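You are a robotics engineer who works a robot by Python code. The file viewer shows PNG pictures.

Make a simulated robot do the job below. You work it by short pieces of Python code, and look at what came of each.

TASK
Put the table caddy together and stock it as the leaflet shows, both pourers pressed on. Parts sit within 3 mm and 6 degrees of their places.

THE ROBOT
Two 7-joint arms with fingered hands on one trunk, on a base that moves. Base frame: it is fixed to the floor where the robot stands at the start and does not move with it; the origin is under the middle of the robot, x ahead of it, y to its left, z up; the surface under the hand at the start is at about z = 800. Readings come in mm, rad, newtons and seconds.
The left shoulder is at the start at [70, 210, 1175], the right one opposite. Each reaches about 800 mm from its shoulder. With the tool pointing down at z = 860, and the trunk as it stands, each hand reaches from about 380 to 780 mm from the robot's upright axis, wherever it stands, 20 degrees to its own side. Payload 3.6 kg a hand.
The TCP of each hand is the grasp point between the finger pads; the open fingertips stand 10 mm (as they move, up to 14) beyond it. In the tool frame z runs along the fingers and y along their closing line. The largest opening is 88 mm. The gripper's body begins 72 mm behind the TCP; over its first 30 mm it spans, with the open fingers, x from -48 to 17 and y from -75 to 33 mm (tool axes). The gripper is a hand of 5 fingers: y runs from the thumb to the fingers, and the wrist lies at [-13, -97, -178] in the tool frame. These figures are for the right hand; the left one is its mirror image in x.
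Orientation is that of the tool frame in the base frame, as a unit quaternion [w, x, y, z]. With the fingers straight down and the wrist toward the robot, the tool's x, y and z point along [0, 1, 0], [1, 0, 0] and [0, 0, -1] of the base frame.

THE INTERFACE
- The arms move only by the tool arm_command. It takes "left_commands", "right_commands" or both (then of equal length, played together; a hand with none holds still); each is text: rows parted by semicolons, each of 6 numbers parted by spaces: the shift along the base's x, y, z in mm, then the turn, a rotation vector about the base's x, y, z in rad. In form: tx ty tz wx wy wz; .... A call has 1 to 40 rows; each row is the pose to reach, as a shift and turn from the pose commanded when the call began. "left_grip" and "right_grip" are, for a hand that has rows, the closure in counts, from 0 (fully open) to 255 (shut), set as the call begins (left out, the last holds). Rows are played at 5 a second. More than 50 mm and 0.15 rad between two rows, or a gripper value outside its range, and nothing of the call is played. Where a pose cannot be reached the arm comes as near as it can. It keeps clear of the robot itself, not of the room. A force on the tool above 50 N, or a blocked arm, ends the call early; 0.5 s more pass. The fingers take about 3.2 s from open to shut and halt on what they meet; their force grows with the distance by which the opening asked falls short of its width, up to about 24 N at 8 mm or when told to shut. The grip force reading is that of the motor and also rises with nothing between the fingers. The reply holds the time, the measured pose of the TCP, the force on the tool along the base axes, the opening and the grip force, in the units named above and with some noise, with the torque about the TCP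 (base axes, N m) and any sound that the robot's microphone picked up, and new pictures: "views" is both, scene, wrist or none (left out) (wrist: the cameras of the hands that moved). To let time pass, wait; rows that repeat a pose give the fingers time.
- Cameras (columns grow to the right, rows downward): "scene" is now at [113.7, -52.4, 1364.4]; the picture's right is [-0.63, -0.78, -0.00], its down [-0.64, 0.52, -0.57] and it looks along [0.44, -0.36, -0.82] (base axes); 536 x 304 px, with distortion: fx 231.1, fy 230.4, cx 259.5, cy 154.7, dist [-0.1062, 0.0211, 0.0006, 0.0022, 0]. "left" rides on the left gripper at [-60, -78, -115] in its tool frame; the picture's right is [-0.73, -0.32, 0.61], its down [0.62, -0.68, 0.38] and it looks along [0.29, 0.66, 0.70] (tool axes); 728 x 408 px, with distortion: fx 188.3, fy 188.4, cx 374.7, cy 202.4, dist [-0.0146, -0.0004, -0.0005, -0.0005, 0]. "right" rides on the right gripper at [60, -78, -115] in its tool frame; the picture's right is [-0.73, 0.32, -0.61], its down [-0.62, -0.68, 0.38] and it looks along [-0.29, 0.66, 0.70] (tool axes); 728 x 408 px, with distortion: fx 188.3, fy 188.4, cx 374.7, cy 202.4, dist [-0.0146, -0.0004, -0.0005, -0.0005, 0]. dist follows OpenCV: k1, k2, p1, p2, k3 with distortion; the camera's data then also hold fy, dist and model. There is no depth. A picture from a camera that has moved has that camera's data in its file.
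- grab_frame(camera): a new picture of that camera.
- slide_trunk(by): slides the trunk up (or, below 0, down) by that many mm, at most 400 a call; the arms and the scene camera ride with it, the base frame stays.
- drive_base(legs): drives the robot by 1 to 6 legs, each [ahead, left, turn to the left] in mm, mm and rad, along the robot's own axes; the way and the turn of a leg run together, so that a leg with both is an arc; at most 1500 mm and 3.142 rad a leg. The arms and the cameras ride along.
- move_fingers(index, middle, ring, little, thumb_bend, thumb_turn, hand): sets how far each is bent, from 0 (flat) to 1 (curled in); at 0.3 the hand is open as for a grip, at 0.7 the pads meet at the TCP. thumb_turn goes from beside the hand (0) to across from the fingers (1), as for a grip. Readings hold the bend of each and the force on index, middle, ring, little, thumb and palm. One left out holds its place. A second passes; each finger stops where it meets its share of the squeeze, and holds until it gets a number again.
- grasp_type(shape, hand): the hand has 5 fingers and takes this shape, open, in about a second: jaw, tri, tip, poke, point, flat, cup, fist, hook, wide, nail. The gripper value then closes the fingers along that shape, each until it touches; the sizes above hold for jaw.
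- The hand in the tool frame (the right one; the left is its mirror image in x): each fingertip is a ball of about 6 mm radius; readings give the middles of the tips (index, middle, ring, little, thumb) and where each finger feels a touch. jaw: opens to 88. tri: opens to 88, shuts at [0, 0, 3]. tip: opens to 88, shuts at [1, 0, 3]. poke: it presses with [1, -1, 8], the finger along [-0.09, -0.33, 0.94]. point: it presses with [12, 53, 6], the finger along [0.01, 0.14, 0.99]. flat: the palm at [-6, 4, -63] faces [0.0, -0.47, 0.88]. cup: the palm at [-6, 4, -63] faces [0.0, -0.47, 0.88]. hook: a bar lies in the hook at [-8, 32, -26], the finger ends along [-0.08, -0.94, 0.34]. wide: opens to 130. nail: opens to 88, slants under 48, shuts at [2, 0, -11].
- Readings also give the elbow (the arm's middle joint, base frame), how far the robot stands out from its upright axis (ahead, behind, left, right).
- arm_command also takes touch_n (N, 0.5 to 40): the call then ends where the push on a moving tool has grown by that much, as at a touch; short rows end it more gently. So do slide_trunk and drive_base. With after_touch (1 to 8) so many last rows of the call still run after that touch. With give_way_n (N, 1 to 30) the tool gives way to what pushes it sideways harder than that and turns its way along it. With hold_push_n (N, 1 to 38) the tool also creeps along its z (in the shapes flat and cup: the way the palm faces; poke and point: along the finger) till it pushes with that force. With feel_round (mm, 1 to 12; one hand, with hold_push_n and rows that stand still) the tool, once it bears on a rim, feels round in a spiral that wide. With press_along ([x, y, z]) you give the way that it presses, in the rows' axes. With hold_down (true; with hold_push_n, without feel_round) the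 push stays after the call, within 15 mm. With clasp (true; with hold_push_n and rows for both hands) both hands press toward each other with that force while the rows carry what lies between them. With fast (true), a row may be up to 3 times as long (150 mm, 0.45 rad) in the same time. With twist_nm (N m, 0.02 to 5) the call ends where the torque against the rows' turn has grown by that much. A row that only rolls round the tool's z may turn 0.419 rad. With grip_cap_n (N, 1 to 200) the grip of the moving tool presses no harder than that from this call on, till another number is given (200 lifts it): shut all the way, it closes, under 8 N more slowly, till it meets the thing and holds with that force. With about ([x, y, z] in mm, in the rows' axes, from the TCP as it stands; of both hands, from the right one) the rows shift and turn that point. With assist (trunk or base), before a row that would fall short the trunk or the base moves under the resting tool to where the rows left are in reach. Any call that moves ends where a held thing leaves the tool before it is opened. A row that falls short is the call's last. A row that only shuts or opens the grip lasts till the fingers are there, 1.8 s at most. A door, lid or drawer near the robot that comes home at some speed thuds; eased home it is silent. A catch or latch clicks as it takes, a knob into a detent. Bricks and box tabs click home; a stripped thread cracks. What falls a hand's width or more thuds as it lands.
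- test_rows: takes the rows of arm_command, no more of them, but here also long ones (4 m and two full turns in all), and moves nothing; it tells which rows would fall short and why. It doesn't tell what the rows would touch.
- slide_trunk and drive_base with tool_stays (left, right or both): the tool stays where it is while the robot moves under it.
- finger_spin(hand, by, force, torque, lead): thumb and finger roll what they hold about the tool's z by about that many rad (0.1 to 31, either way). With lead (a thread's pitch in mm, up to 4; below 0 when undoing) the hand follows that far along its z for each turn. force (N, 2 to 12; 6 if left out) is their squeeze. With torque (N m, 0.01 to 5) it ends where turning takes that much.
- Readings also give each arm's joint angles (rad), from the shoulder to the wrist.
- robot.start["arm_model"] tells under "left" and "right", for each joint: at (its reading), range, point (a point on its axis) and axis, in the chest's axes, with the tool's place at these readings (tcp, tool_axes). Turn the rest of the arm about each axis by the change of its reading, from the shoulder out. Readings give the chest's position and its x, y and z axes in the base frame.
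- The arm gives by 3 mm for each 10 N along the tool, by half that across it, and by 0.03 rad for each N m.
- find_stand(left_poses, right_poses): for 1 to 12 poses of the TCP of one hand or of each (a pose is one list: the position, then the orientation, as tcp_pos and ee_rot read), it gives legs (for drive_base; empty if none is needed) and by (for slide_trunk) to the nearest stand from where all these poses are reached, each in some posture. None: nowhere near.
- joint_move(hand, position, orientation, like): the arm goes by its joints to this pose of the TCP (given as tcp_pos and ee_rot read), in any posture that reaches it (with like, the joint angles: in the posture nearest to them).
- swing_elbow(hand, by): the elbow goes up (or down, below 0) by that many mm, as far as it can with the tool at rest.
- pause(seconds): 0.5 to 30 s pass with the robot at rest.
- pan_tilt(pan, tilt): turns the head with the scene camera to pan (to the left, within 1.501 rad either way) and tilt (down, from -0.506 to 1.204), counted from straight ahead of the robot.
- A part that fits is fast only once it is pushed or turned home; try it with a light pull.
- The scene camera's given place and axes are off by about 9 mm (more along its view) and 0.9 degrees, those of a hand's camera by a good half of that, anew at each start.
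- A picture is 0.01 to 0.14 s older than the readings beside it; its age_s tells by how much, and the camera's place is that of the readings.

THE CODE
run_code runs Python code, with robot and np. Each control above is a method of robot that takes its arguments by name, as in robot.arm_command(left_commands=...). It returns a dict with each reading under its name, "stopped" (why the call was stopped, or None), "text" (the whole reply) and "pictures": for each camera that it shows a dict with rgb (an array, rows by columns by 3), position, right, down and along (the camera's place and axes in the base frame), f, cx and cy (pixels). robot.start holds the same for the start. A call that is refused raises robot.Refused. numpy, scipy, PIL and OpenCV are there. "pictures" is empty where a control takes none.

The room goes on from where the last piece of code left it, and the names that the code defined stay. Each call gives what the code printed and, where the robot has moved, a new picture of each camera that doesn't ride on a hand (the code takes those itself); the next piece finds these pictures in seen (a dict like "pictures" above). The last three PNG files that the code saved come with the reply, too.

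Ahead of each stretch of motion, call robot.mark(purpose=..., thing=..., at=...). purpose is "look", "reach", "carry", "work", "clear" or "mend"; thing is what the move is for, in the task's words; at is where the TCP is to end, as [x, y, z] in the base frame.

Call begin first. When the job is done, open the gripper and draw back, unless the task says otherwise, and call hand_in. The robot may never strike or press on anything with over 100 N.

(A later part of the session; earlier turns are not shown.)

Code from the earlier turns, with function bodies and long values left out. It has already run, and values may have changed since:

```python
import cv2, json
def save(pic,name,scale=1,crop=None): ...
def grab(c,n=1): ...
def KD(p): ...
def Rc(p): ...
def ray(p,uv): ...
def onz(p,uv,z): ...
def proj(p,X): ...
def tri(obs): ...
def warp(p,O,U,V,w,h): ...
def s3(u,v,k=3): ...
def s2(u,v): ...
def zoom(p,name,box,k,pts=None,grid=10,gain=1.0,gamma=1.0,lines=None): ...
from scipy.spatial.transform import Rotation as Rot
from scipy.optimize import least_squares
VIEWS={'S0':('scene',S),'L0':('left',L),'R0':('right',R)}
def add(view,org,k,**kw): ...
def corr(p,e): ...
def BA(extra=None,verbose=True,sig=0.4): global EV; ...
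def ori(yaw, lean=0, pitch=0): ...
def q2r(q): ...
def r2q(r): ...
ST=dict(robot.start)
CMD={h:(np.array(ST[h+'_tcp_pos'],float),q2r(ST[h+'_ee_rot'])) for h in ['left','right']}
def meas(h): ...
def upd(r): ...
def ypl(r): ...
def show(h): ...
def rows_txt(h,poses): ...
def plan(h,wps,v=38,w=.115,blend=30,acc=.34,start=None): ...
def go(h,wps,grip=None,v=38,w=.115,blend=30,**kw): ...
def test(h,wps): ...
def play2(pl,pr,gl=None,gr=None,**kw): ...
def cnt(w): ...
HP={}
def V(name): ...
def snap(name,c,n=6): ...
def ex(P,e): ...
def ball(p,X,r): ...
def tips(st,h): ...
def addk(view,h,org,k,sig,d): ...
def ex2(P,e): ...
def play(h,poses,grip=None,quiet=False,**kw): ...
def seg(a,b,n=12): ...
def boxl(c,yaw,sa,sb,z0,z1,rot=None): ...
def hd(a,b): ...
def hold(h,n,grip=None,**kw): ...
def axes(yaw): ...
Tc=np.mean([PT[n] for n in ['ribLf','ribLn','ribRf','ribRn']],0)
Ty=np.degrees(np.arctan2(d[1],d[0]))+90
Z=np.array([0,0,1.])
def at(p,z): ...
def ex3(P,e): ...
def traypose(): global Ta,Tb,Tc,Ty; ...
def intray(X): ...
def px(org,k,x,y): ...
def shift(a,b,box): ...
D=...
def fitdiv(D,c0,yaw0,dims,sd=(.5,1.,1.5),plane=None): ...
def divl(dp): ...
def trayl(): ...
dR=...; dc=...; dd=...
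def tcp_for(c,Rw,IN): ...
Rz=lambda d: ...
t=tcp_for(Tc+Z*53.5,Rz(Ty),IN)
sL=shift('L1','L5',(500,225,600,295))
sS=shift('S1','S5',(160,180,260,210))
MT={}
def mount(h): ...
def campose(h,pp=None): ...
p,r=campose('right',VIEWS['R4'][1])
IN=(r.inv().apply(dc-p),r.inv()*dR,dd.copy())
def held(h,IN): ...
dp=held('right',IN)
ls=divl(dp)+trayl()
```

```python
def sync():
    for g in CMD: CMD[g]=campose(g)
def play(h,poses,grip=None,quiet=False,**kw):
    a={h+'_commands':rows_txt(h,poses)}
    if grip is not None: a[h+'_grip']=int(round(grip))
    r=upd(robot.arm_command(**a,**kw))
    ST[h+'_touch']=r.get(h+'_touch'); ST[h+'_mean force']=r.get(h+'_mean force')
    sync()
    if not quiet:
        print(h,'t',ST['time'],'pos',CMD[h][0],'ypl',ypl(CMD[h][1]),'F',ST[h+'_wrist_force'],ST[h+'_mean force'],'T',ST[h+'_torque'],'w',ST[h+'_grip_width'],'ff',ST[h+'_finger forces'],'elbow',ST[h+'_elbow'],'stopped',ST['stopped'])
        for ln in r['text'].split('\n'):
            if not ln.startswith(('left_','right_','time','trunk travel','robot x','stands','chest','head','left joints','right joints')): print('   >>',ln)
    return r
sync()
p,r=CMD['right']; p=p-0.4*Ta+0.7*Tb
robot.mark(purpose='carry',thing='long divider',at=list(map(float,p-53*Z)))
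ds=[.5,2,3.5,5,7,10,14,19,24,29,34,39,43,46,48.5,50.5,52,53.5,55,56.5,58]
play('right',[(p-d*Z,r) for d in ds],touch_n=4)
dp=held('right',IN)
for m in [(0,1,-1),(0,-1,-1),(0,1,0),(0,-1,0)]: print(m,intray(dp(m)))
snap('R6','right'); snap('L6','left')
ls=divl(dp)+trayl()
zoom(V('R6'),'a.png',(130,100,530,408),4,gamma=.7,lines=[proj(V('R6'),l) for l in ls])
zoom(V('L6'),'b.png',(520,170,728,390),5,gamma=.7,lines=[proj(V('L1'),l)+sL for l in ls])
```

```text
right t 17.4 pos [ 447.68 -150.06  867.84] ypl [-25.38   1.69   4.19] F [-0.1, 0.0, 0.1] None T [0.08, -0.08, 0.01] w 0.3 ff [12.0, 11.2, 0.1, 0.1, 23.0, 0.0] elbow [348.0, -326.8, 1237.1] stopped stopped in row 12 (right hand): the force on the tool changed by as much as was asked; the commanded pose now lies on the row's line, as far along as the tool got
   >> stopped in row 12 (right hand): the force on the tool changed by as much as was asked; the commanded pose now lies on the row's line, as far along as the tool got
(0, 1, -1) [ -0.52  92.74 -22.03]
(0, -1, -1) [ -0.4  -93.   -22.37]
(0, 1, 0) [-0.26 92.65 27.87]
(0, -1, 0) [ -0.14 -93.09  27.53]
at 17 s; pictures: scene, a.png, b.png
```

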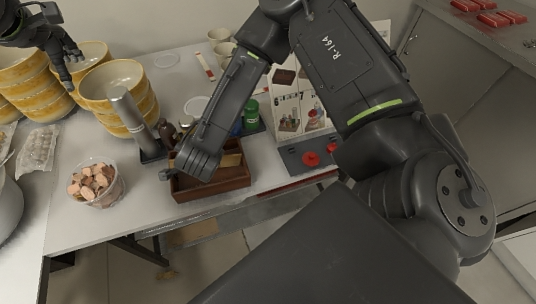

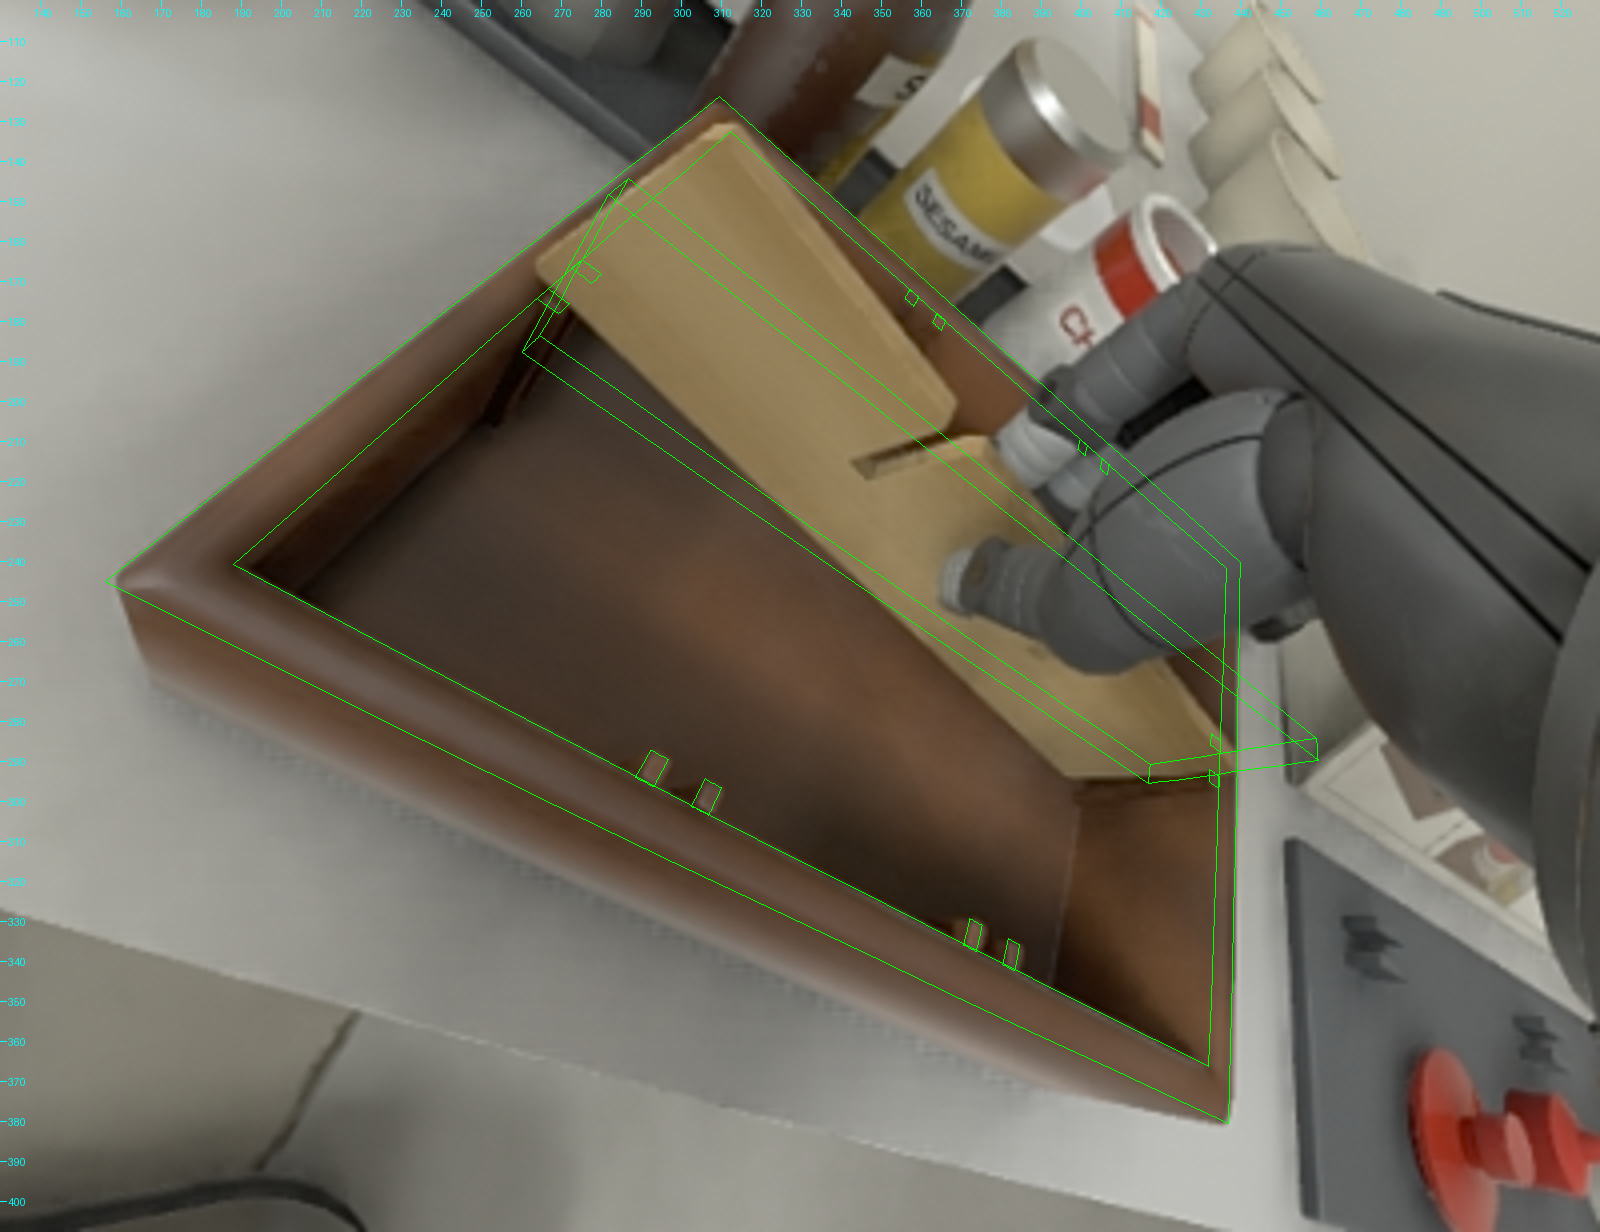

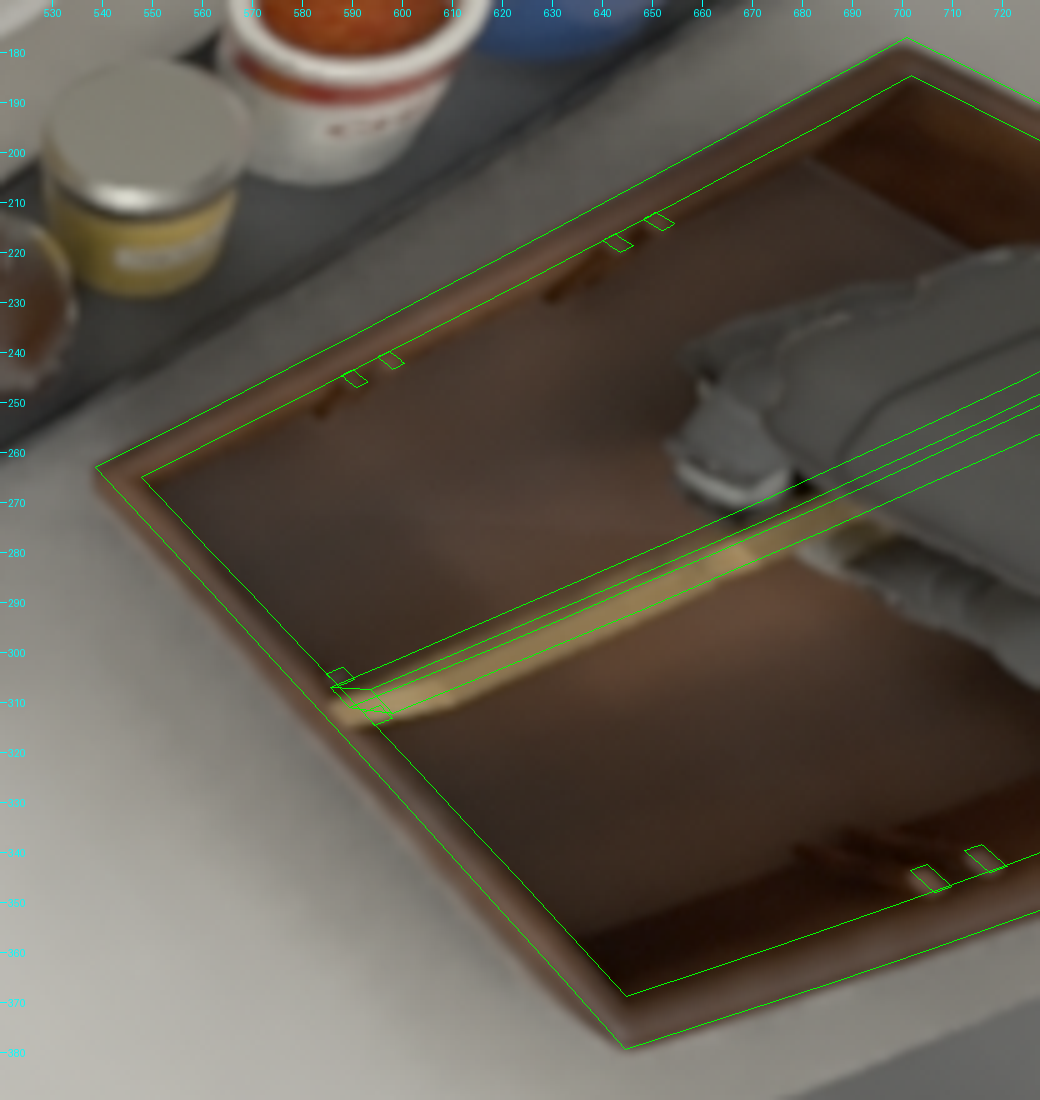

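```python
from scipy.ndimage import map_coordinates, gaussian_filter1d
def edge_pts(p,curve,rng=3,minc=6,feat=None,sign=0):
    # curve: N x 3 world points; returns found image edge points with normals
    uv=proj(p,curve); t=np.gradient(uv,axis=0); t/=np.linalg.norm(t,axis=1,keepdims=True)+1e-9; n=np.c_[-t[:,1],t[:,0]]
    s=np.arange(-rng,rng+.01,.125); img=np.asarray(p['rgb'],float); H,W=img.shape[:2]
    g=uv[:,None]+s[None,:,None]*n[:,None]
    prof=np.stack([map_coordinates(img[...,c],[g[...,1],g[...,0]],order=1,mode='nearest') for c in range(3)],-1)
    gr=np.linalg.norm(gaussian_filter1d(prof,5,axis=1,order=1),axis=2)*8
    j=gr.argmax(1); st=gr.max(1)
    ok=(st>minc)&(j>2)&(j<len(s)-3)&(uv[:,0]>3)&(uv[:,0]<W-4)&(uv[:,1]>3)&(uv[:,1]<H-4)
    return uv+s[j][:,None]*n,n,ok,st
def edgefit(model,x0,sd0,rngs=(4,2.5,1.5),extra=None,minc=8,mask=None,sig=.4):
    # model(x) -> list of (picture, curve)
    x=np.array(x0,float)
    for rng in rngs:
        M=[]
        for p,c in model(x):
            q,n,ok,st=edge_pts(p,c,rng,minc)
            if 'mask' in p:
                qi=np.clip(np.round(q).astype(int),0,[p['mask'].shape[1]-1,p['mask'].shape[0]-1]); ok&=~p['mask'][qi[:,1],qi[:,0]]
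            M.append((q,n,ok))
        def f(y):
            r=[(((proj(p,c)-q)*n).sum(1))[ok]/sig for (p,c),(q,n,ok) in zip(model(y),M)]
            r=[np.sign(a)*np.sqrt(np.log1p(a*a))*.5 for a in r]
            return np.concatenate(r+[(y-x0)/sd0]+([np.ravel(extra(y))] if extra else []))
        s=least_squares(f,x); x=s.x
    res=[(int(ok.sum()),round(float(np.median((((proj(p,c)-q)*n).sum(1))[ok])),2) if ok.any() else None) for (p,c),(q,n,ok) in zip(model(x),M)]
    return x,np.sqrt(np.diag(np.linalg.inv(s.jac.T@s.jac))),res
def still(name,ref,box):
    q=dict(V(ref)); s=shift(ref,name,box); q['rgb']=VIEWS[name][1]['rgb']; q['cx']+=s[0]; q['cy']+=s[1]; return q
L6=still('L6','L1',(490,150,600,235))
D=[(V('R6'),(-1,1,-1),px((130,100),4,531,265),.5),(V('R6'),(-1,1,0),px((130,100),4,712,132),1),(V('R6'),(1,1,0),px((130,100),4,731,115),.7),(V('R6'),(-1,-1,-1),px((130,100),4,1072,779),2),
(L6,(1,1,-1),px((520,170),5,326,708),.5),(L6,(-1,1,-1),px((520,170),5,347,731),.5),(L6,(1,1,0),px((520,170),5,430,675),1),(L6,(-1,1,0),px((520,170),5,455,703),1),(L6,(0,.345,0),px((520,170),5,712,572),2)]
p,r=campose('right'); print(ST['right_touch'],ST['right_fingertips'])
dc,dR,dd,dp=fitdiv(D,at(Tc,884),Ty,np.array([5.2,185.8,49.9]),sd=(.1,.3,.3),plane=p+r.apply([0,-1.2,2.5]))
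for m in [(0,1,-1),(0,-1,-1),(0,1,0),(0,-1,0)]: print(m,intray(dp(m)))
ls=divl(dp)+trayl()
zoom(V('R6'),'a.png',(240,115,460,315),7,gamma=.7,lines=[proj(V('R6'),l) for l in ls])
zoom(L6,'b.png',(570,260,700,330),11,gamma=.7,lines=[proj(L6,l) for l in ls])
```

```text
[[5.6, -0.6, 2.9], [-8.8, -0.4, 3.1], None, None, [-0.8, -5.4, 1.9]] [[6.3, 3.0, 3.1], [-7.6, 3.6, 3.4], [-20.8, -4.0, -54.7], [-31.6, -5.3, -59.4], [-1.3, -8.6, 1.9]]
res [-2.4  0.1  0.1 -0.7 -0.1 -0.5 -1.5 -0.8  1.3 -2.3  1.1 -2.8  0.   0.4
  0.2 -0.1  1.3 -1.4 -0.1  0.1 -0.5  0.2]
x [ 444.66 -155.3   882.56   14.93    1.1     0.57    5.19  185.82   49.74] sd [0.52 0.3  0.7  0.37 0.54 0.35 0.1  0.3  0.28]
(0, 1, -1) [-1.41 98.23  2.72]
(0, -1, -1) [ -0.05 -81.3  -45.16]
(0, 1, 0) [-0.41 85.43 50.78]
(0, -1, 0) [  0.95 -94.11   2.89]
at 17 s; pictures: a.png, b.png
```

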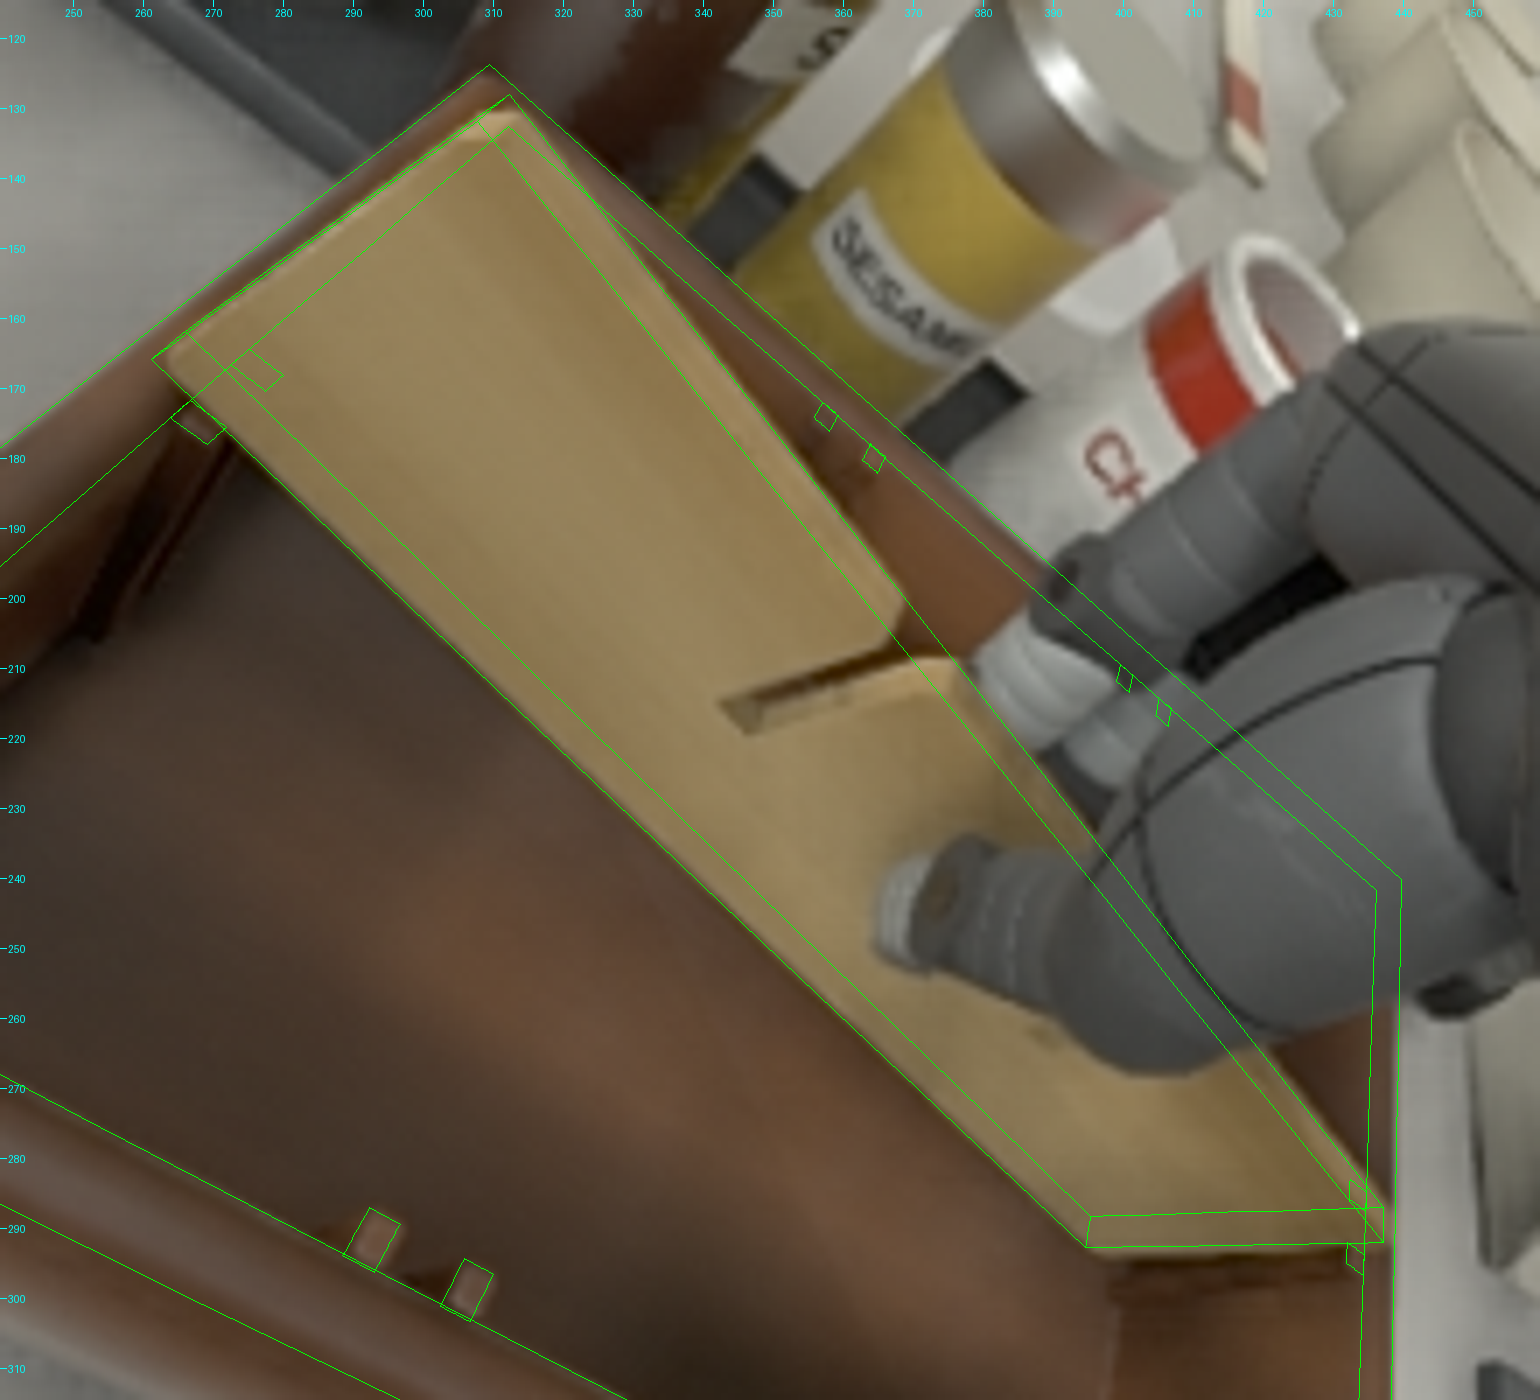

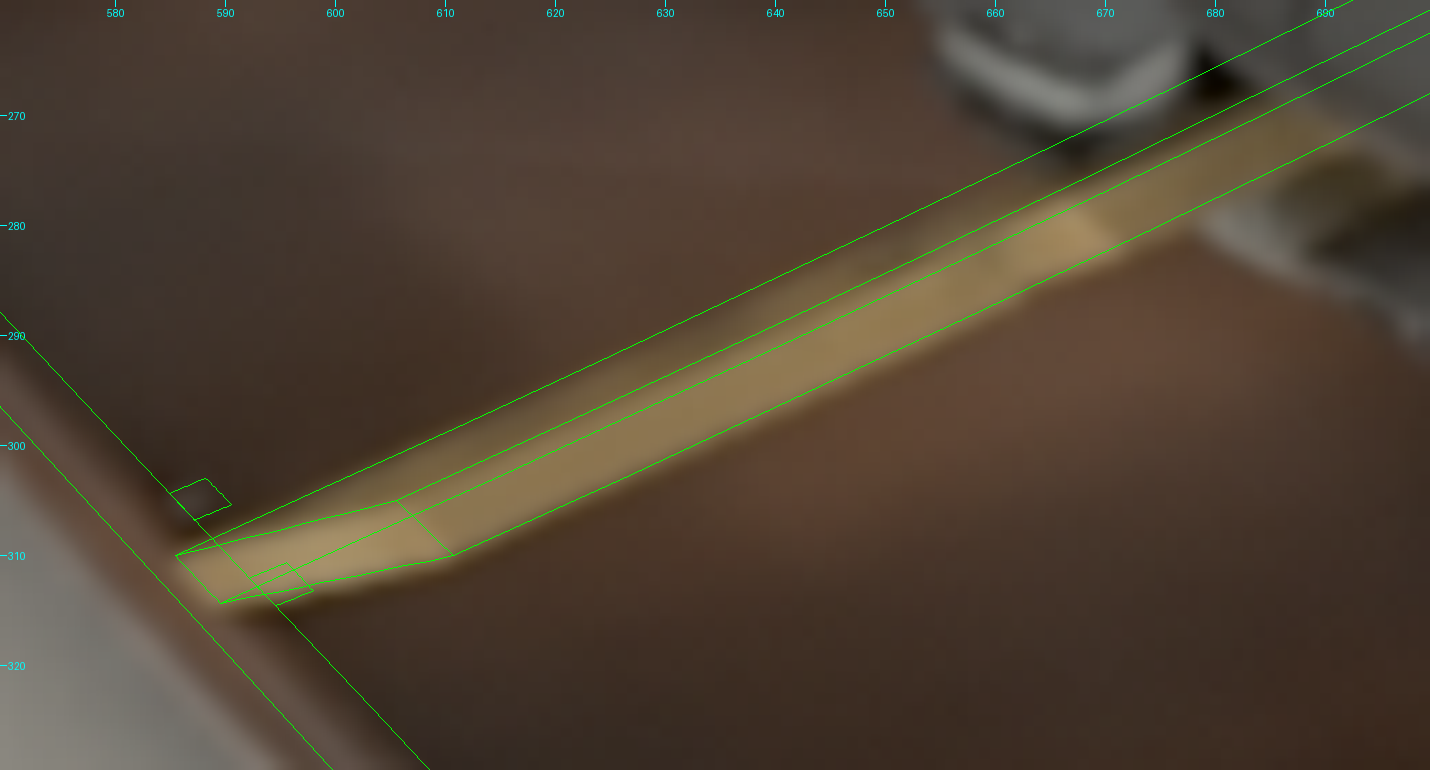

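```python
sync()
p,r=CMD['right']; IN=(r.inv().apply(dc-p),r.inv()*dR,dd.copy())
def divpose(aL,aR,b0,z0,th,tilt=0):
    Rw=Rz(Ty+np.degrees((aR-aL)/185.8))*Rot.from_euler('y',tilt,degrees=True)*Rot.from_euler('x',th,degrees=True)
    corner=Tc+aL*Ta+b0*Tb+z0*Z
    return tcp_for(corner-Rw.apply([0,92.9,-49.8]),Rw,IN)
w=[divpose(-1.3,0,97.8,4,14,1),divpose(-.8,0,95.4,4,10.5,.7),divpose(-.3,0,94,3.5,7,.4),divpose(0,0,93.2,2.5,4.5,.2),divpose(0.1,0,92.8,2,3,0)]
for t in w: print(t[0],ypl(t[1]))
print(p,ypl(r),ST['right_joint angles'],ST['chest position'])
print(test('right',w+[divpose(0,0,92.9,-8,0),divpose(0,0,92.9,-52,0)]))
```

```text
[ 447.23 -150.17  870.75] [-25.67   2.63   4.25]
[ 446.85 -151.7   876.62] [-25.81   6.11   4.74]
[ 446.96 -151.95  881.93] [-26.     9.59   5.22]
[ 447.14 -151.73  885.03] [-26.14  12.07   5.56]
[ 447.23 -151.4   886.96] [-26.23  13.56   5.85]
[ 447.68 -150.06  867.84] [-25.38   1.69   4.19] [1.868, 0.445, -2.414, 2.213, 0.771, -1.367, 2.44] [3.5, -0.9, 1175.7]
every row is in reach
right fingertips at the last pose, as now bent (base frame): [[454.0, -147.0, 833.0], [449.0, -160.0, 837.0], [437.0, -150.0, 896.0], [432.0, -157.0, 902.0], [441.0, -148.0, 835.0]]
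at 17 s; pictures: scene
```

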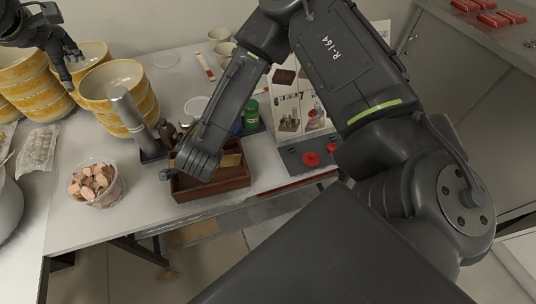

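```python
robot.mark(purpose='mend',thing='long divider',at=list(map(float,w[-1][0])))
go('right',w,v=5,w=.035,blend=3)
dp=held('right',IN)
for m in [(0,1,-1),(0,-1,-1),(0,1,0),(0,-1,0)]: print(m,intray(dp(m)))
snap('R7','right'); snap('L7','left'); L7=still('L7','L1',(490,150,600,235))
ls=divl(dp)+trayl()
zoom(V('R7'),'a.png',(130,100,530,408),4,gamma=.7,lines=[proj(V('R7'),l) for l in ls])
zoom(L7,'b.png',(570,260,700,330),11,gamma=.7,lines=[proj(L7,l) for l in ls])
print(ST['right_joint angles'],ST['chest position'])
```

```text
right t 20.3 pos [ 447.34 -151.05  887.18] ypl [-26.09  13.77   5.95] F [1.3, 0.8, -0.2] None T [0.04, -0.06, 0.04] w 0.3 ff [11.1, 11.9, 0.0, 0.0, 23.0, 0.1] elbow [354.1, -256.0, 1284.7] stopped None
(0, 1, -1) [-0.17 93.06  1.92]
(0, -1, -1) [  0.28 -92.53  -7.1 ]
(0, 1, 0) [-0.24 90.65 51.61]
(0, -1, 0) [  0.22 -94.95  42.58]
[2.009, 0.211, -2.496, 2.15, 1.056, -1.344, 2.384] [3.4, 0.0, 1176.3]
at 20 s; pictures: scene, a.png, b.png
```

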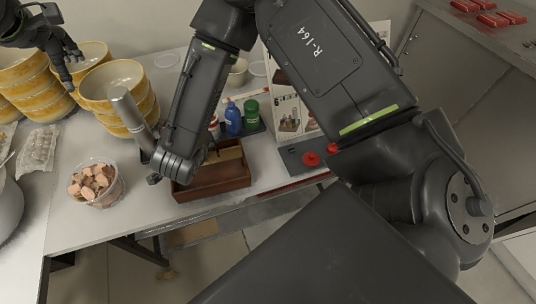

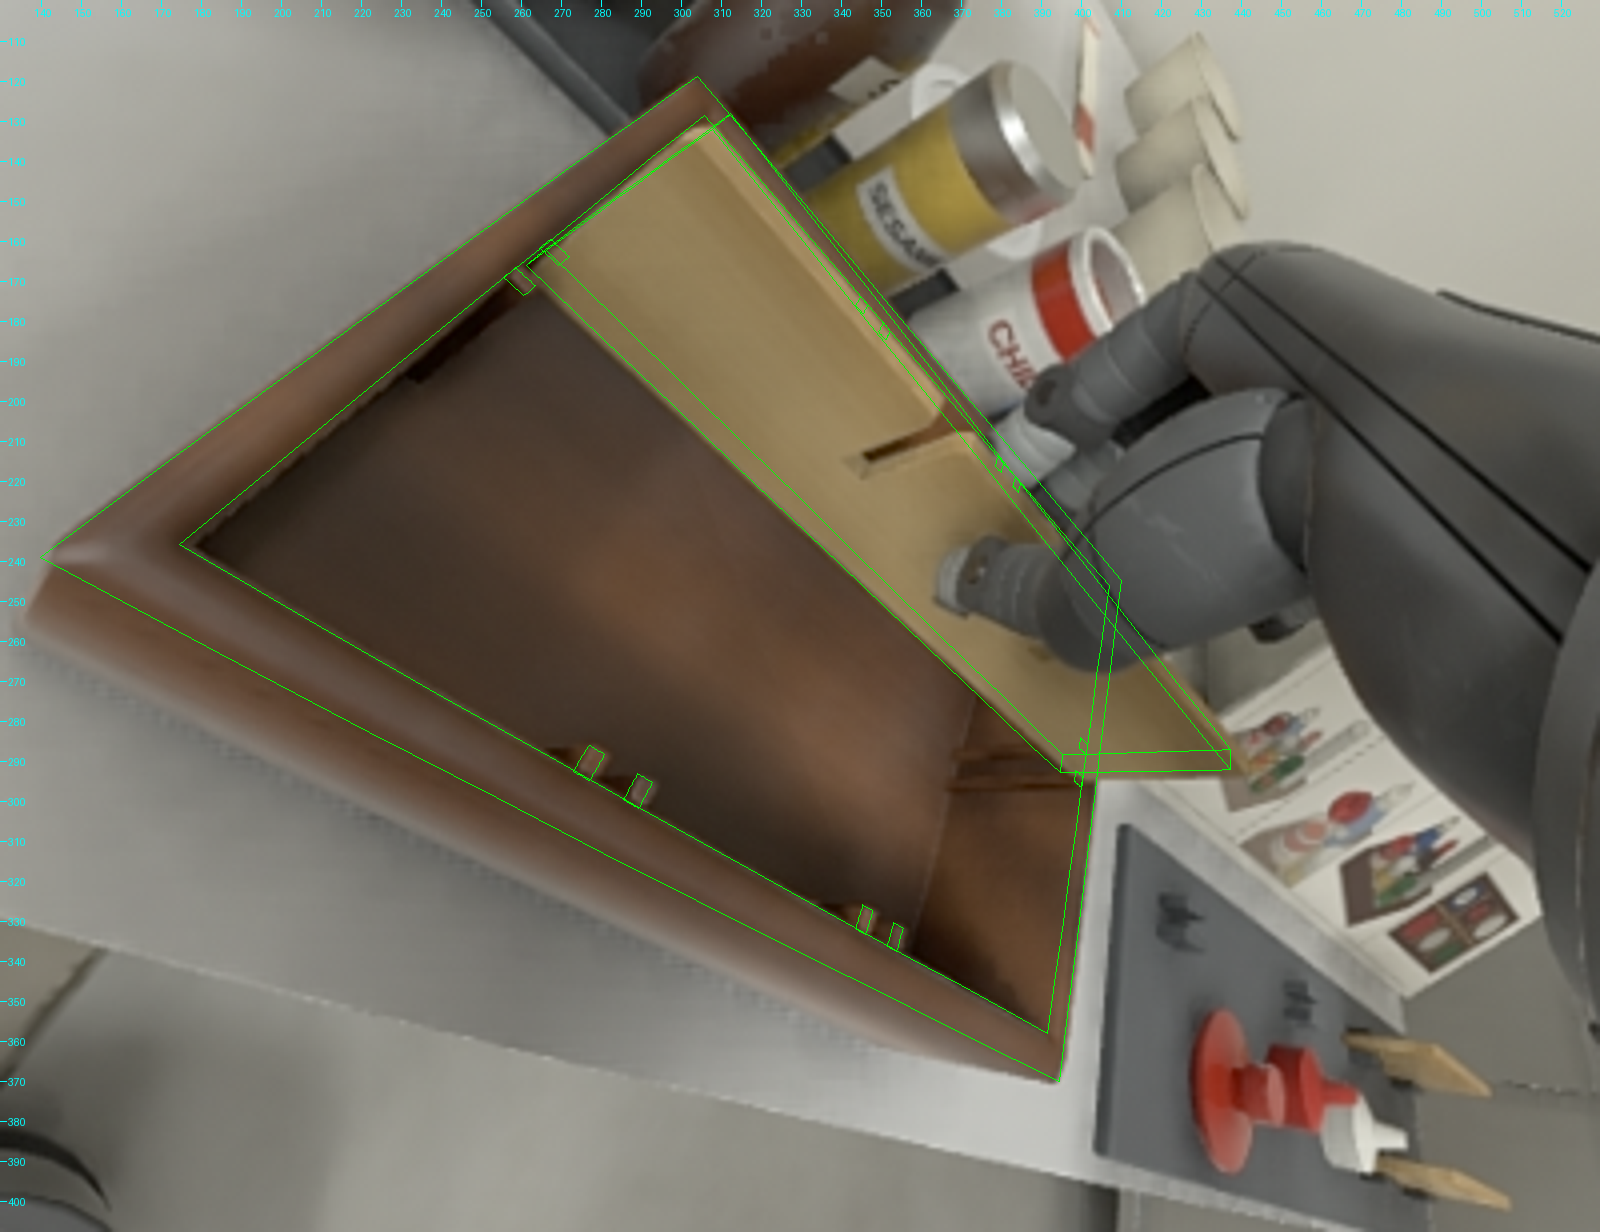

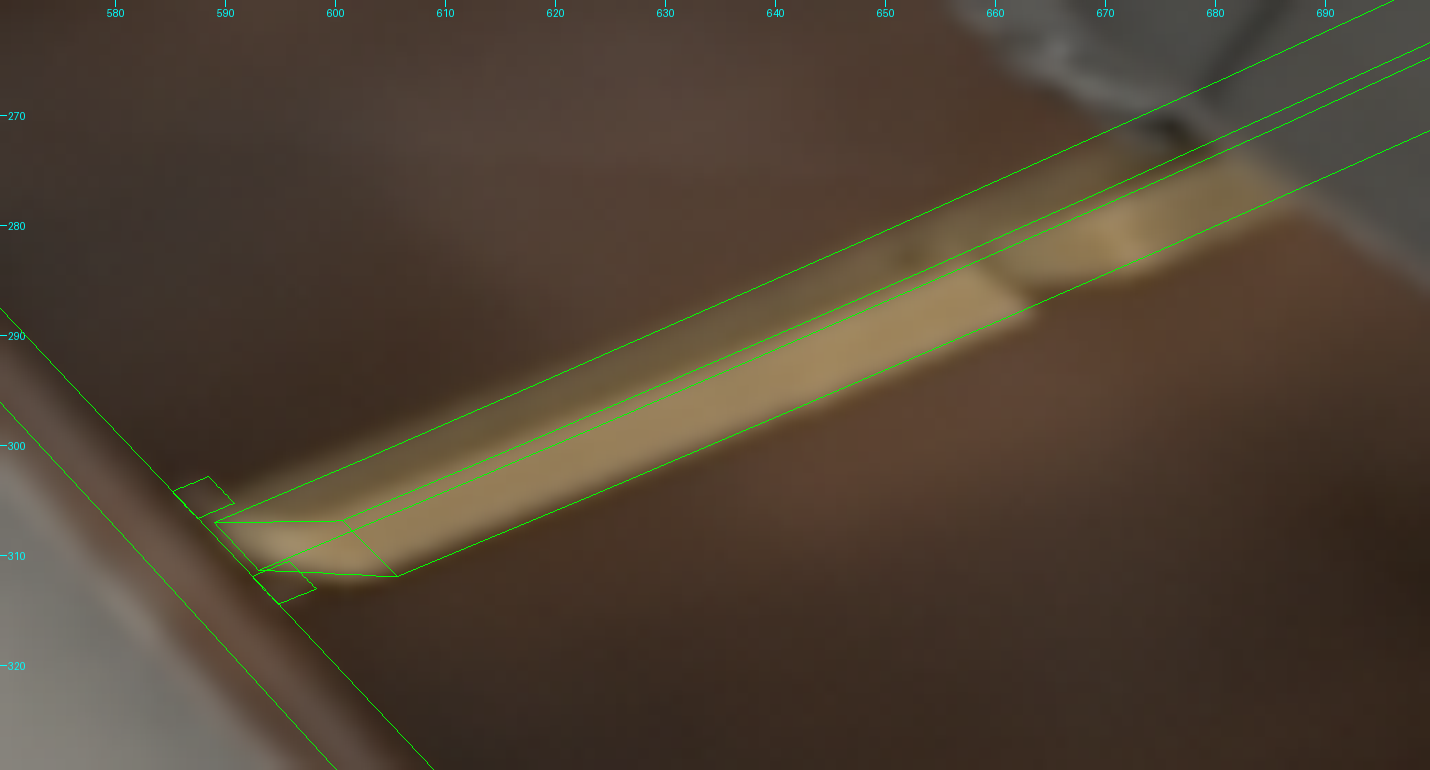

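```python
def polymask(poly,k=2):
    m=np.zeros((408,728),np.uint8); cv2.fillPoly(m,[np.round(np.array(poly)/k).astype(np.int32)],1); return m.astype(bool)
MR=polymask([(720,480),(740,460),(740,420),(780,370),(860,315),(920,310),(1456,320),(1456,816),(1050,816),(1020,620),(960,590),(905,525),(860,530),(810,545),(770,522),(730,512)])
def dmodel(x,c0,R0):
    Rw=R0*Rot.from_rotvec(np.radians(x[3:6])); c=c0+R0.apply(x[:3])
    return c,Rw,(lambda m:c+Rw.apply(np.array(m)*x[6:9]*[.5,.5,1]))
def fit_edges(c0,R0,dims,spec,sd=(3,3,3,3,3,3,.3,.5,.5),extra=None,rngs=(4,2.5,1.5)):
    def model(x):
        dp=dmodel(x,c0,R0)[2]
        return [(p,dp(np.linspace(m0,m1,n+2)[1:-1])) for p,m0,m1,n in spec]
    x,s,res=edgefit(model,np.r_[np.zeros(6),dims],np.array(sd),rngs=rngs,extra=(lambda y:extra(*dmodel(y,c0,R0))) if extra else None,minc=3)
    print('x',x,'sd',s,res); c,Rw,dp=dmodel(x,c0,R0); return c,Rw,x[6:9],dp
def specR(p): return [(p,(-1,1,-1),(-1,-1,-1),40),(p,(1,1,0),(1,.45,0),14),(p,(1,.25,0),(1,-1,0),24),(p,(-1,1,0),(-1,1,-1),12),(p,(-1,-1,0),(-1,-1,-1),12)]
def specL(p): return [(p,(1,1,-1),(1,.2,-1),20),(p,(-1,1,0),(-1,.45,0),16),(p,(1,1,0),(1,.45,0),16),(p,(1,1,-1),(-1,1,-1),3),(p,(-1,1,0),(-1,1,-1),5)]
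R7=V('R7'); R7['mask']=MR
p,r=campose('right')
dc,dR,dd,dp=fit_edges(p+r.apply(IN[0]),r*IN[1],[5.2,185.8,49.9],specR(R7)+specL(L7),rngs=(2.5,2,1.5))
for m in [(0,1,-1),(0,-1,-1),(0,1,0),(0,-1,0)]: print(m,intray(dp(m)))
ls=divl(dp)+trayl()
zoom(R7,'a.png',(240,115,460,315),7,gamma=.7,lines=[proj(R7,l) for l in ls])
zoom(L7,'b.png',(575,290,625,325),24,gamma=.6)
zoom(R7,'c.png',(235,145,295,195),16,gamma=.6)
```

```text
x [ -1.18   1.8    0.73  -2.95  -0.86  -1.     5.08 185.77  49.51] sd [0.16 0.31 0.23 0.18 0.22 0.12 0.16 0.47 0.33] [(40, 0.01), (14, -0.07), (8, -0.01), (12, 0.09), (12, -0.04), (20, -0.1), (16, -0.01), (16, 0.07), (3, -0.39), (5, 0.15)]
(0, 1, -1) [ 1.04 92.34 -1.84]
(0, -1, -1) [ -1.84 -93.41  -1.34]
(0, 1, 0) [ 0.24 92.48 47.67]
(0, -1, 0) [ -2.64 -93.26  48.16]
at 20 s; pictures: a.png, b.png, c.png
```

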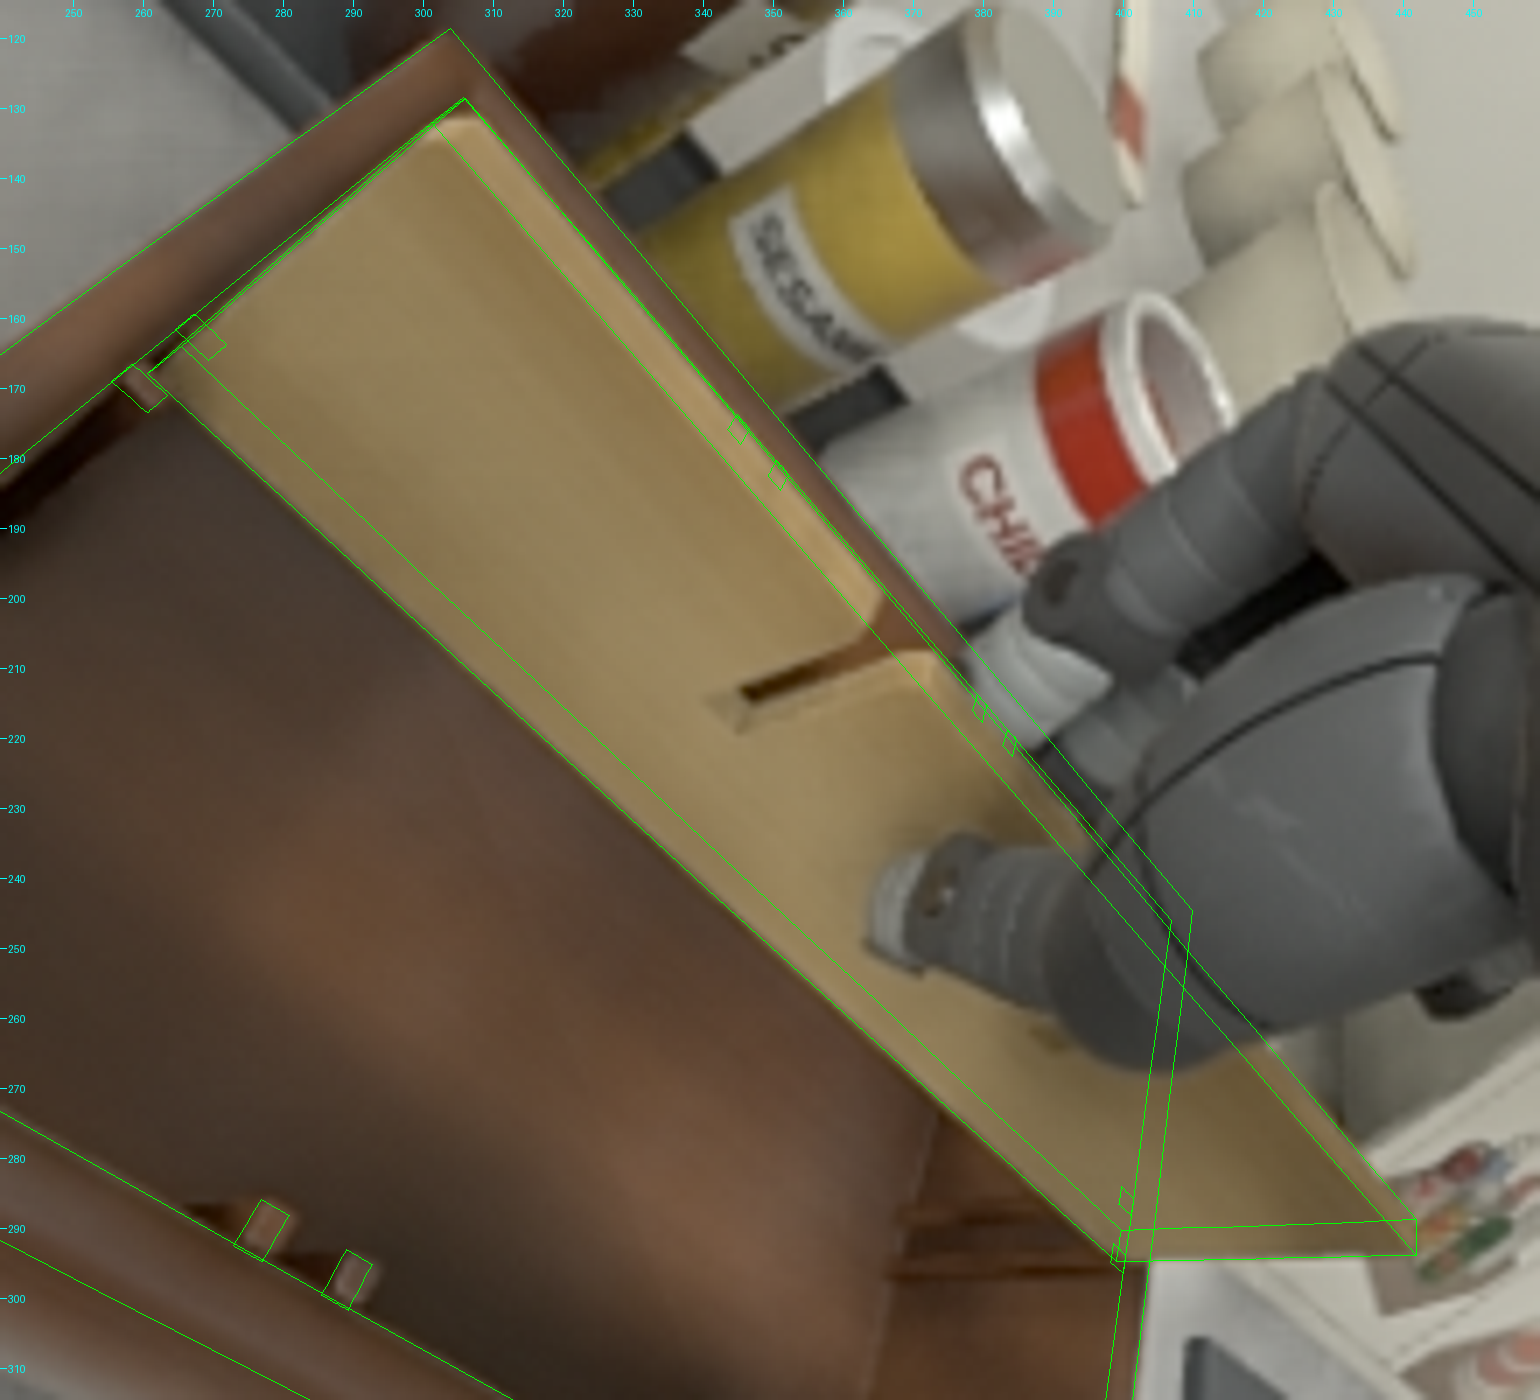

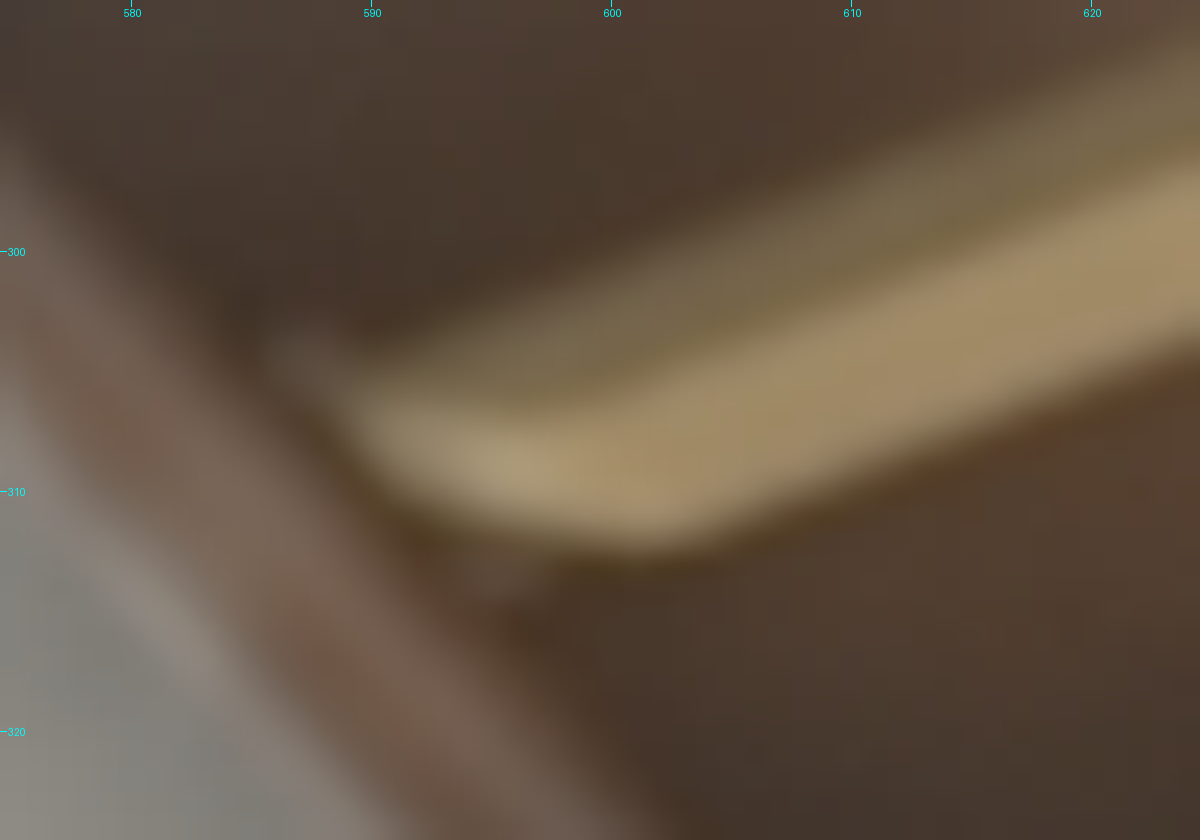

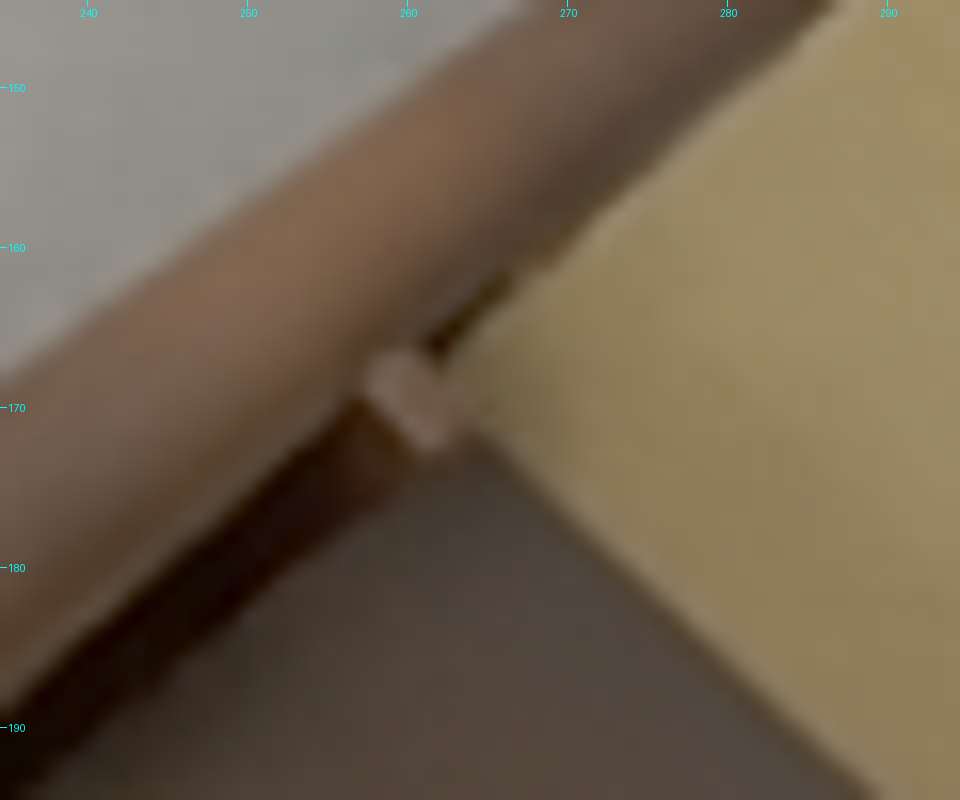

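```python
zoom(R7,'a.png',(360,270,420,310),22,gamma=.6)
ribs=[]
for a in (-4.7,4.7): ribs+=boxl(Tc+a*Ta-91.8*Tb,Ty,3,4,Tc[2]-50,Tc[2])
zoom(R7,'b.png',(360,270,420,310),22,gamma=.6,lines=[proj(R7,l) for l in ribs])
snap('S7','scene'); S7=still('S7','S0',(160,185,260,215))
zoom(S7,'c.png',(205,130,260,180),20,gamma=.6,lines=[proj(S7,l) for l in divl(dp)+trayl()])
```

```text
at 20 s; pictures: a.png, b.png, c.png
```

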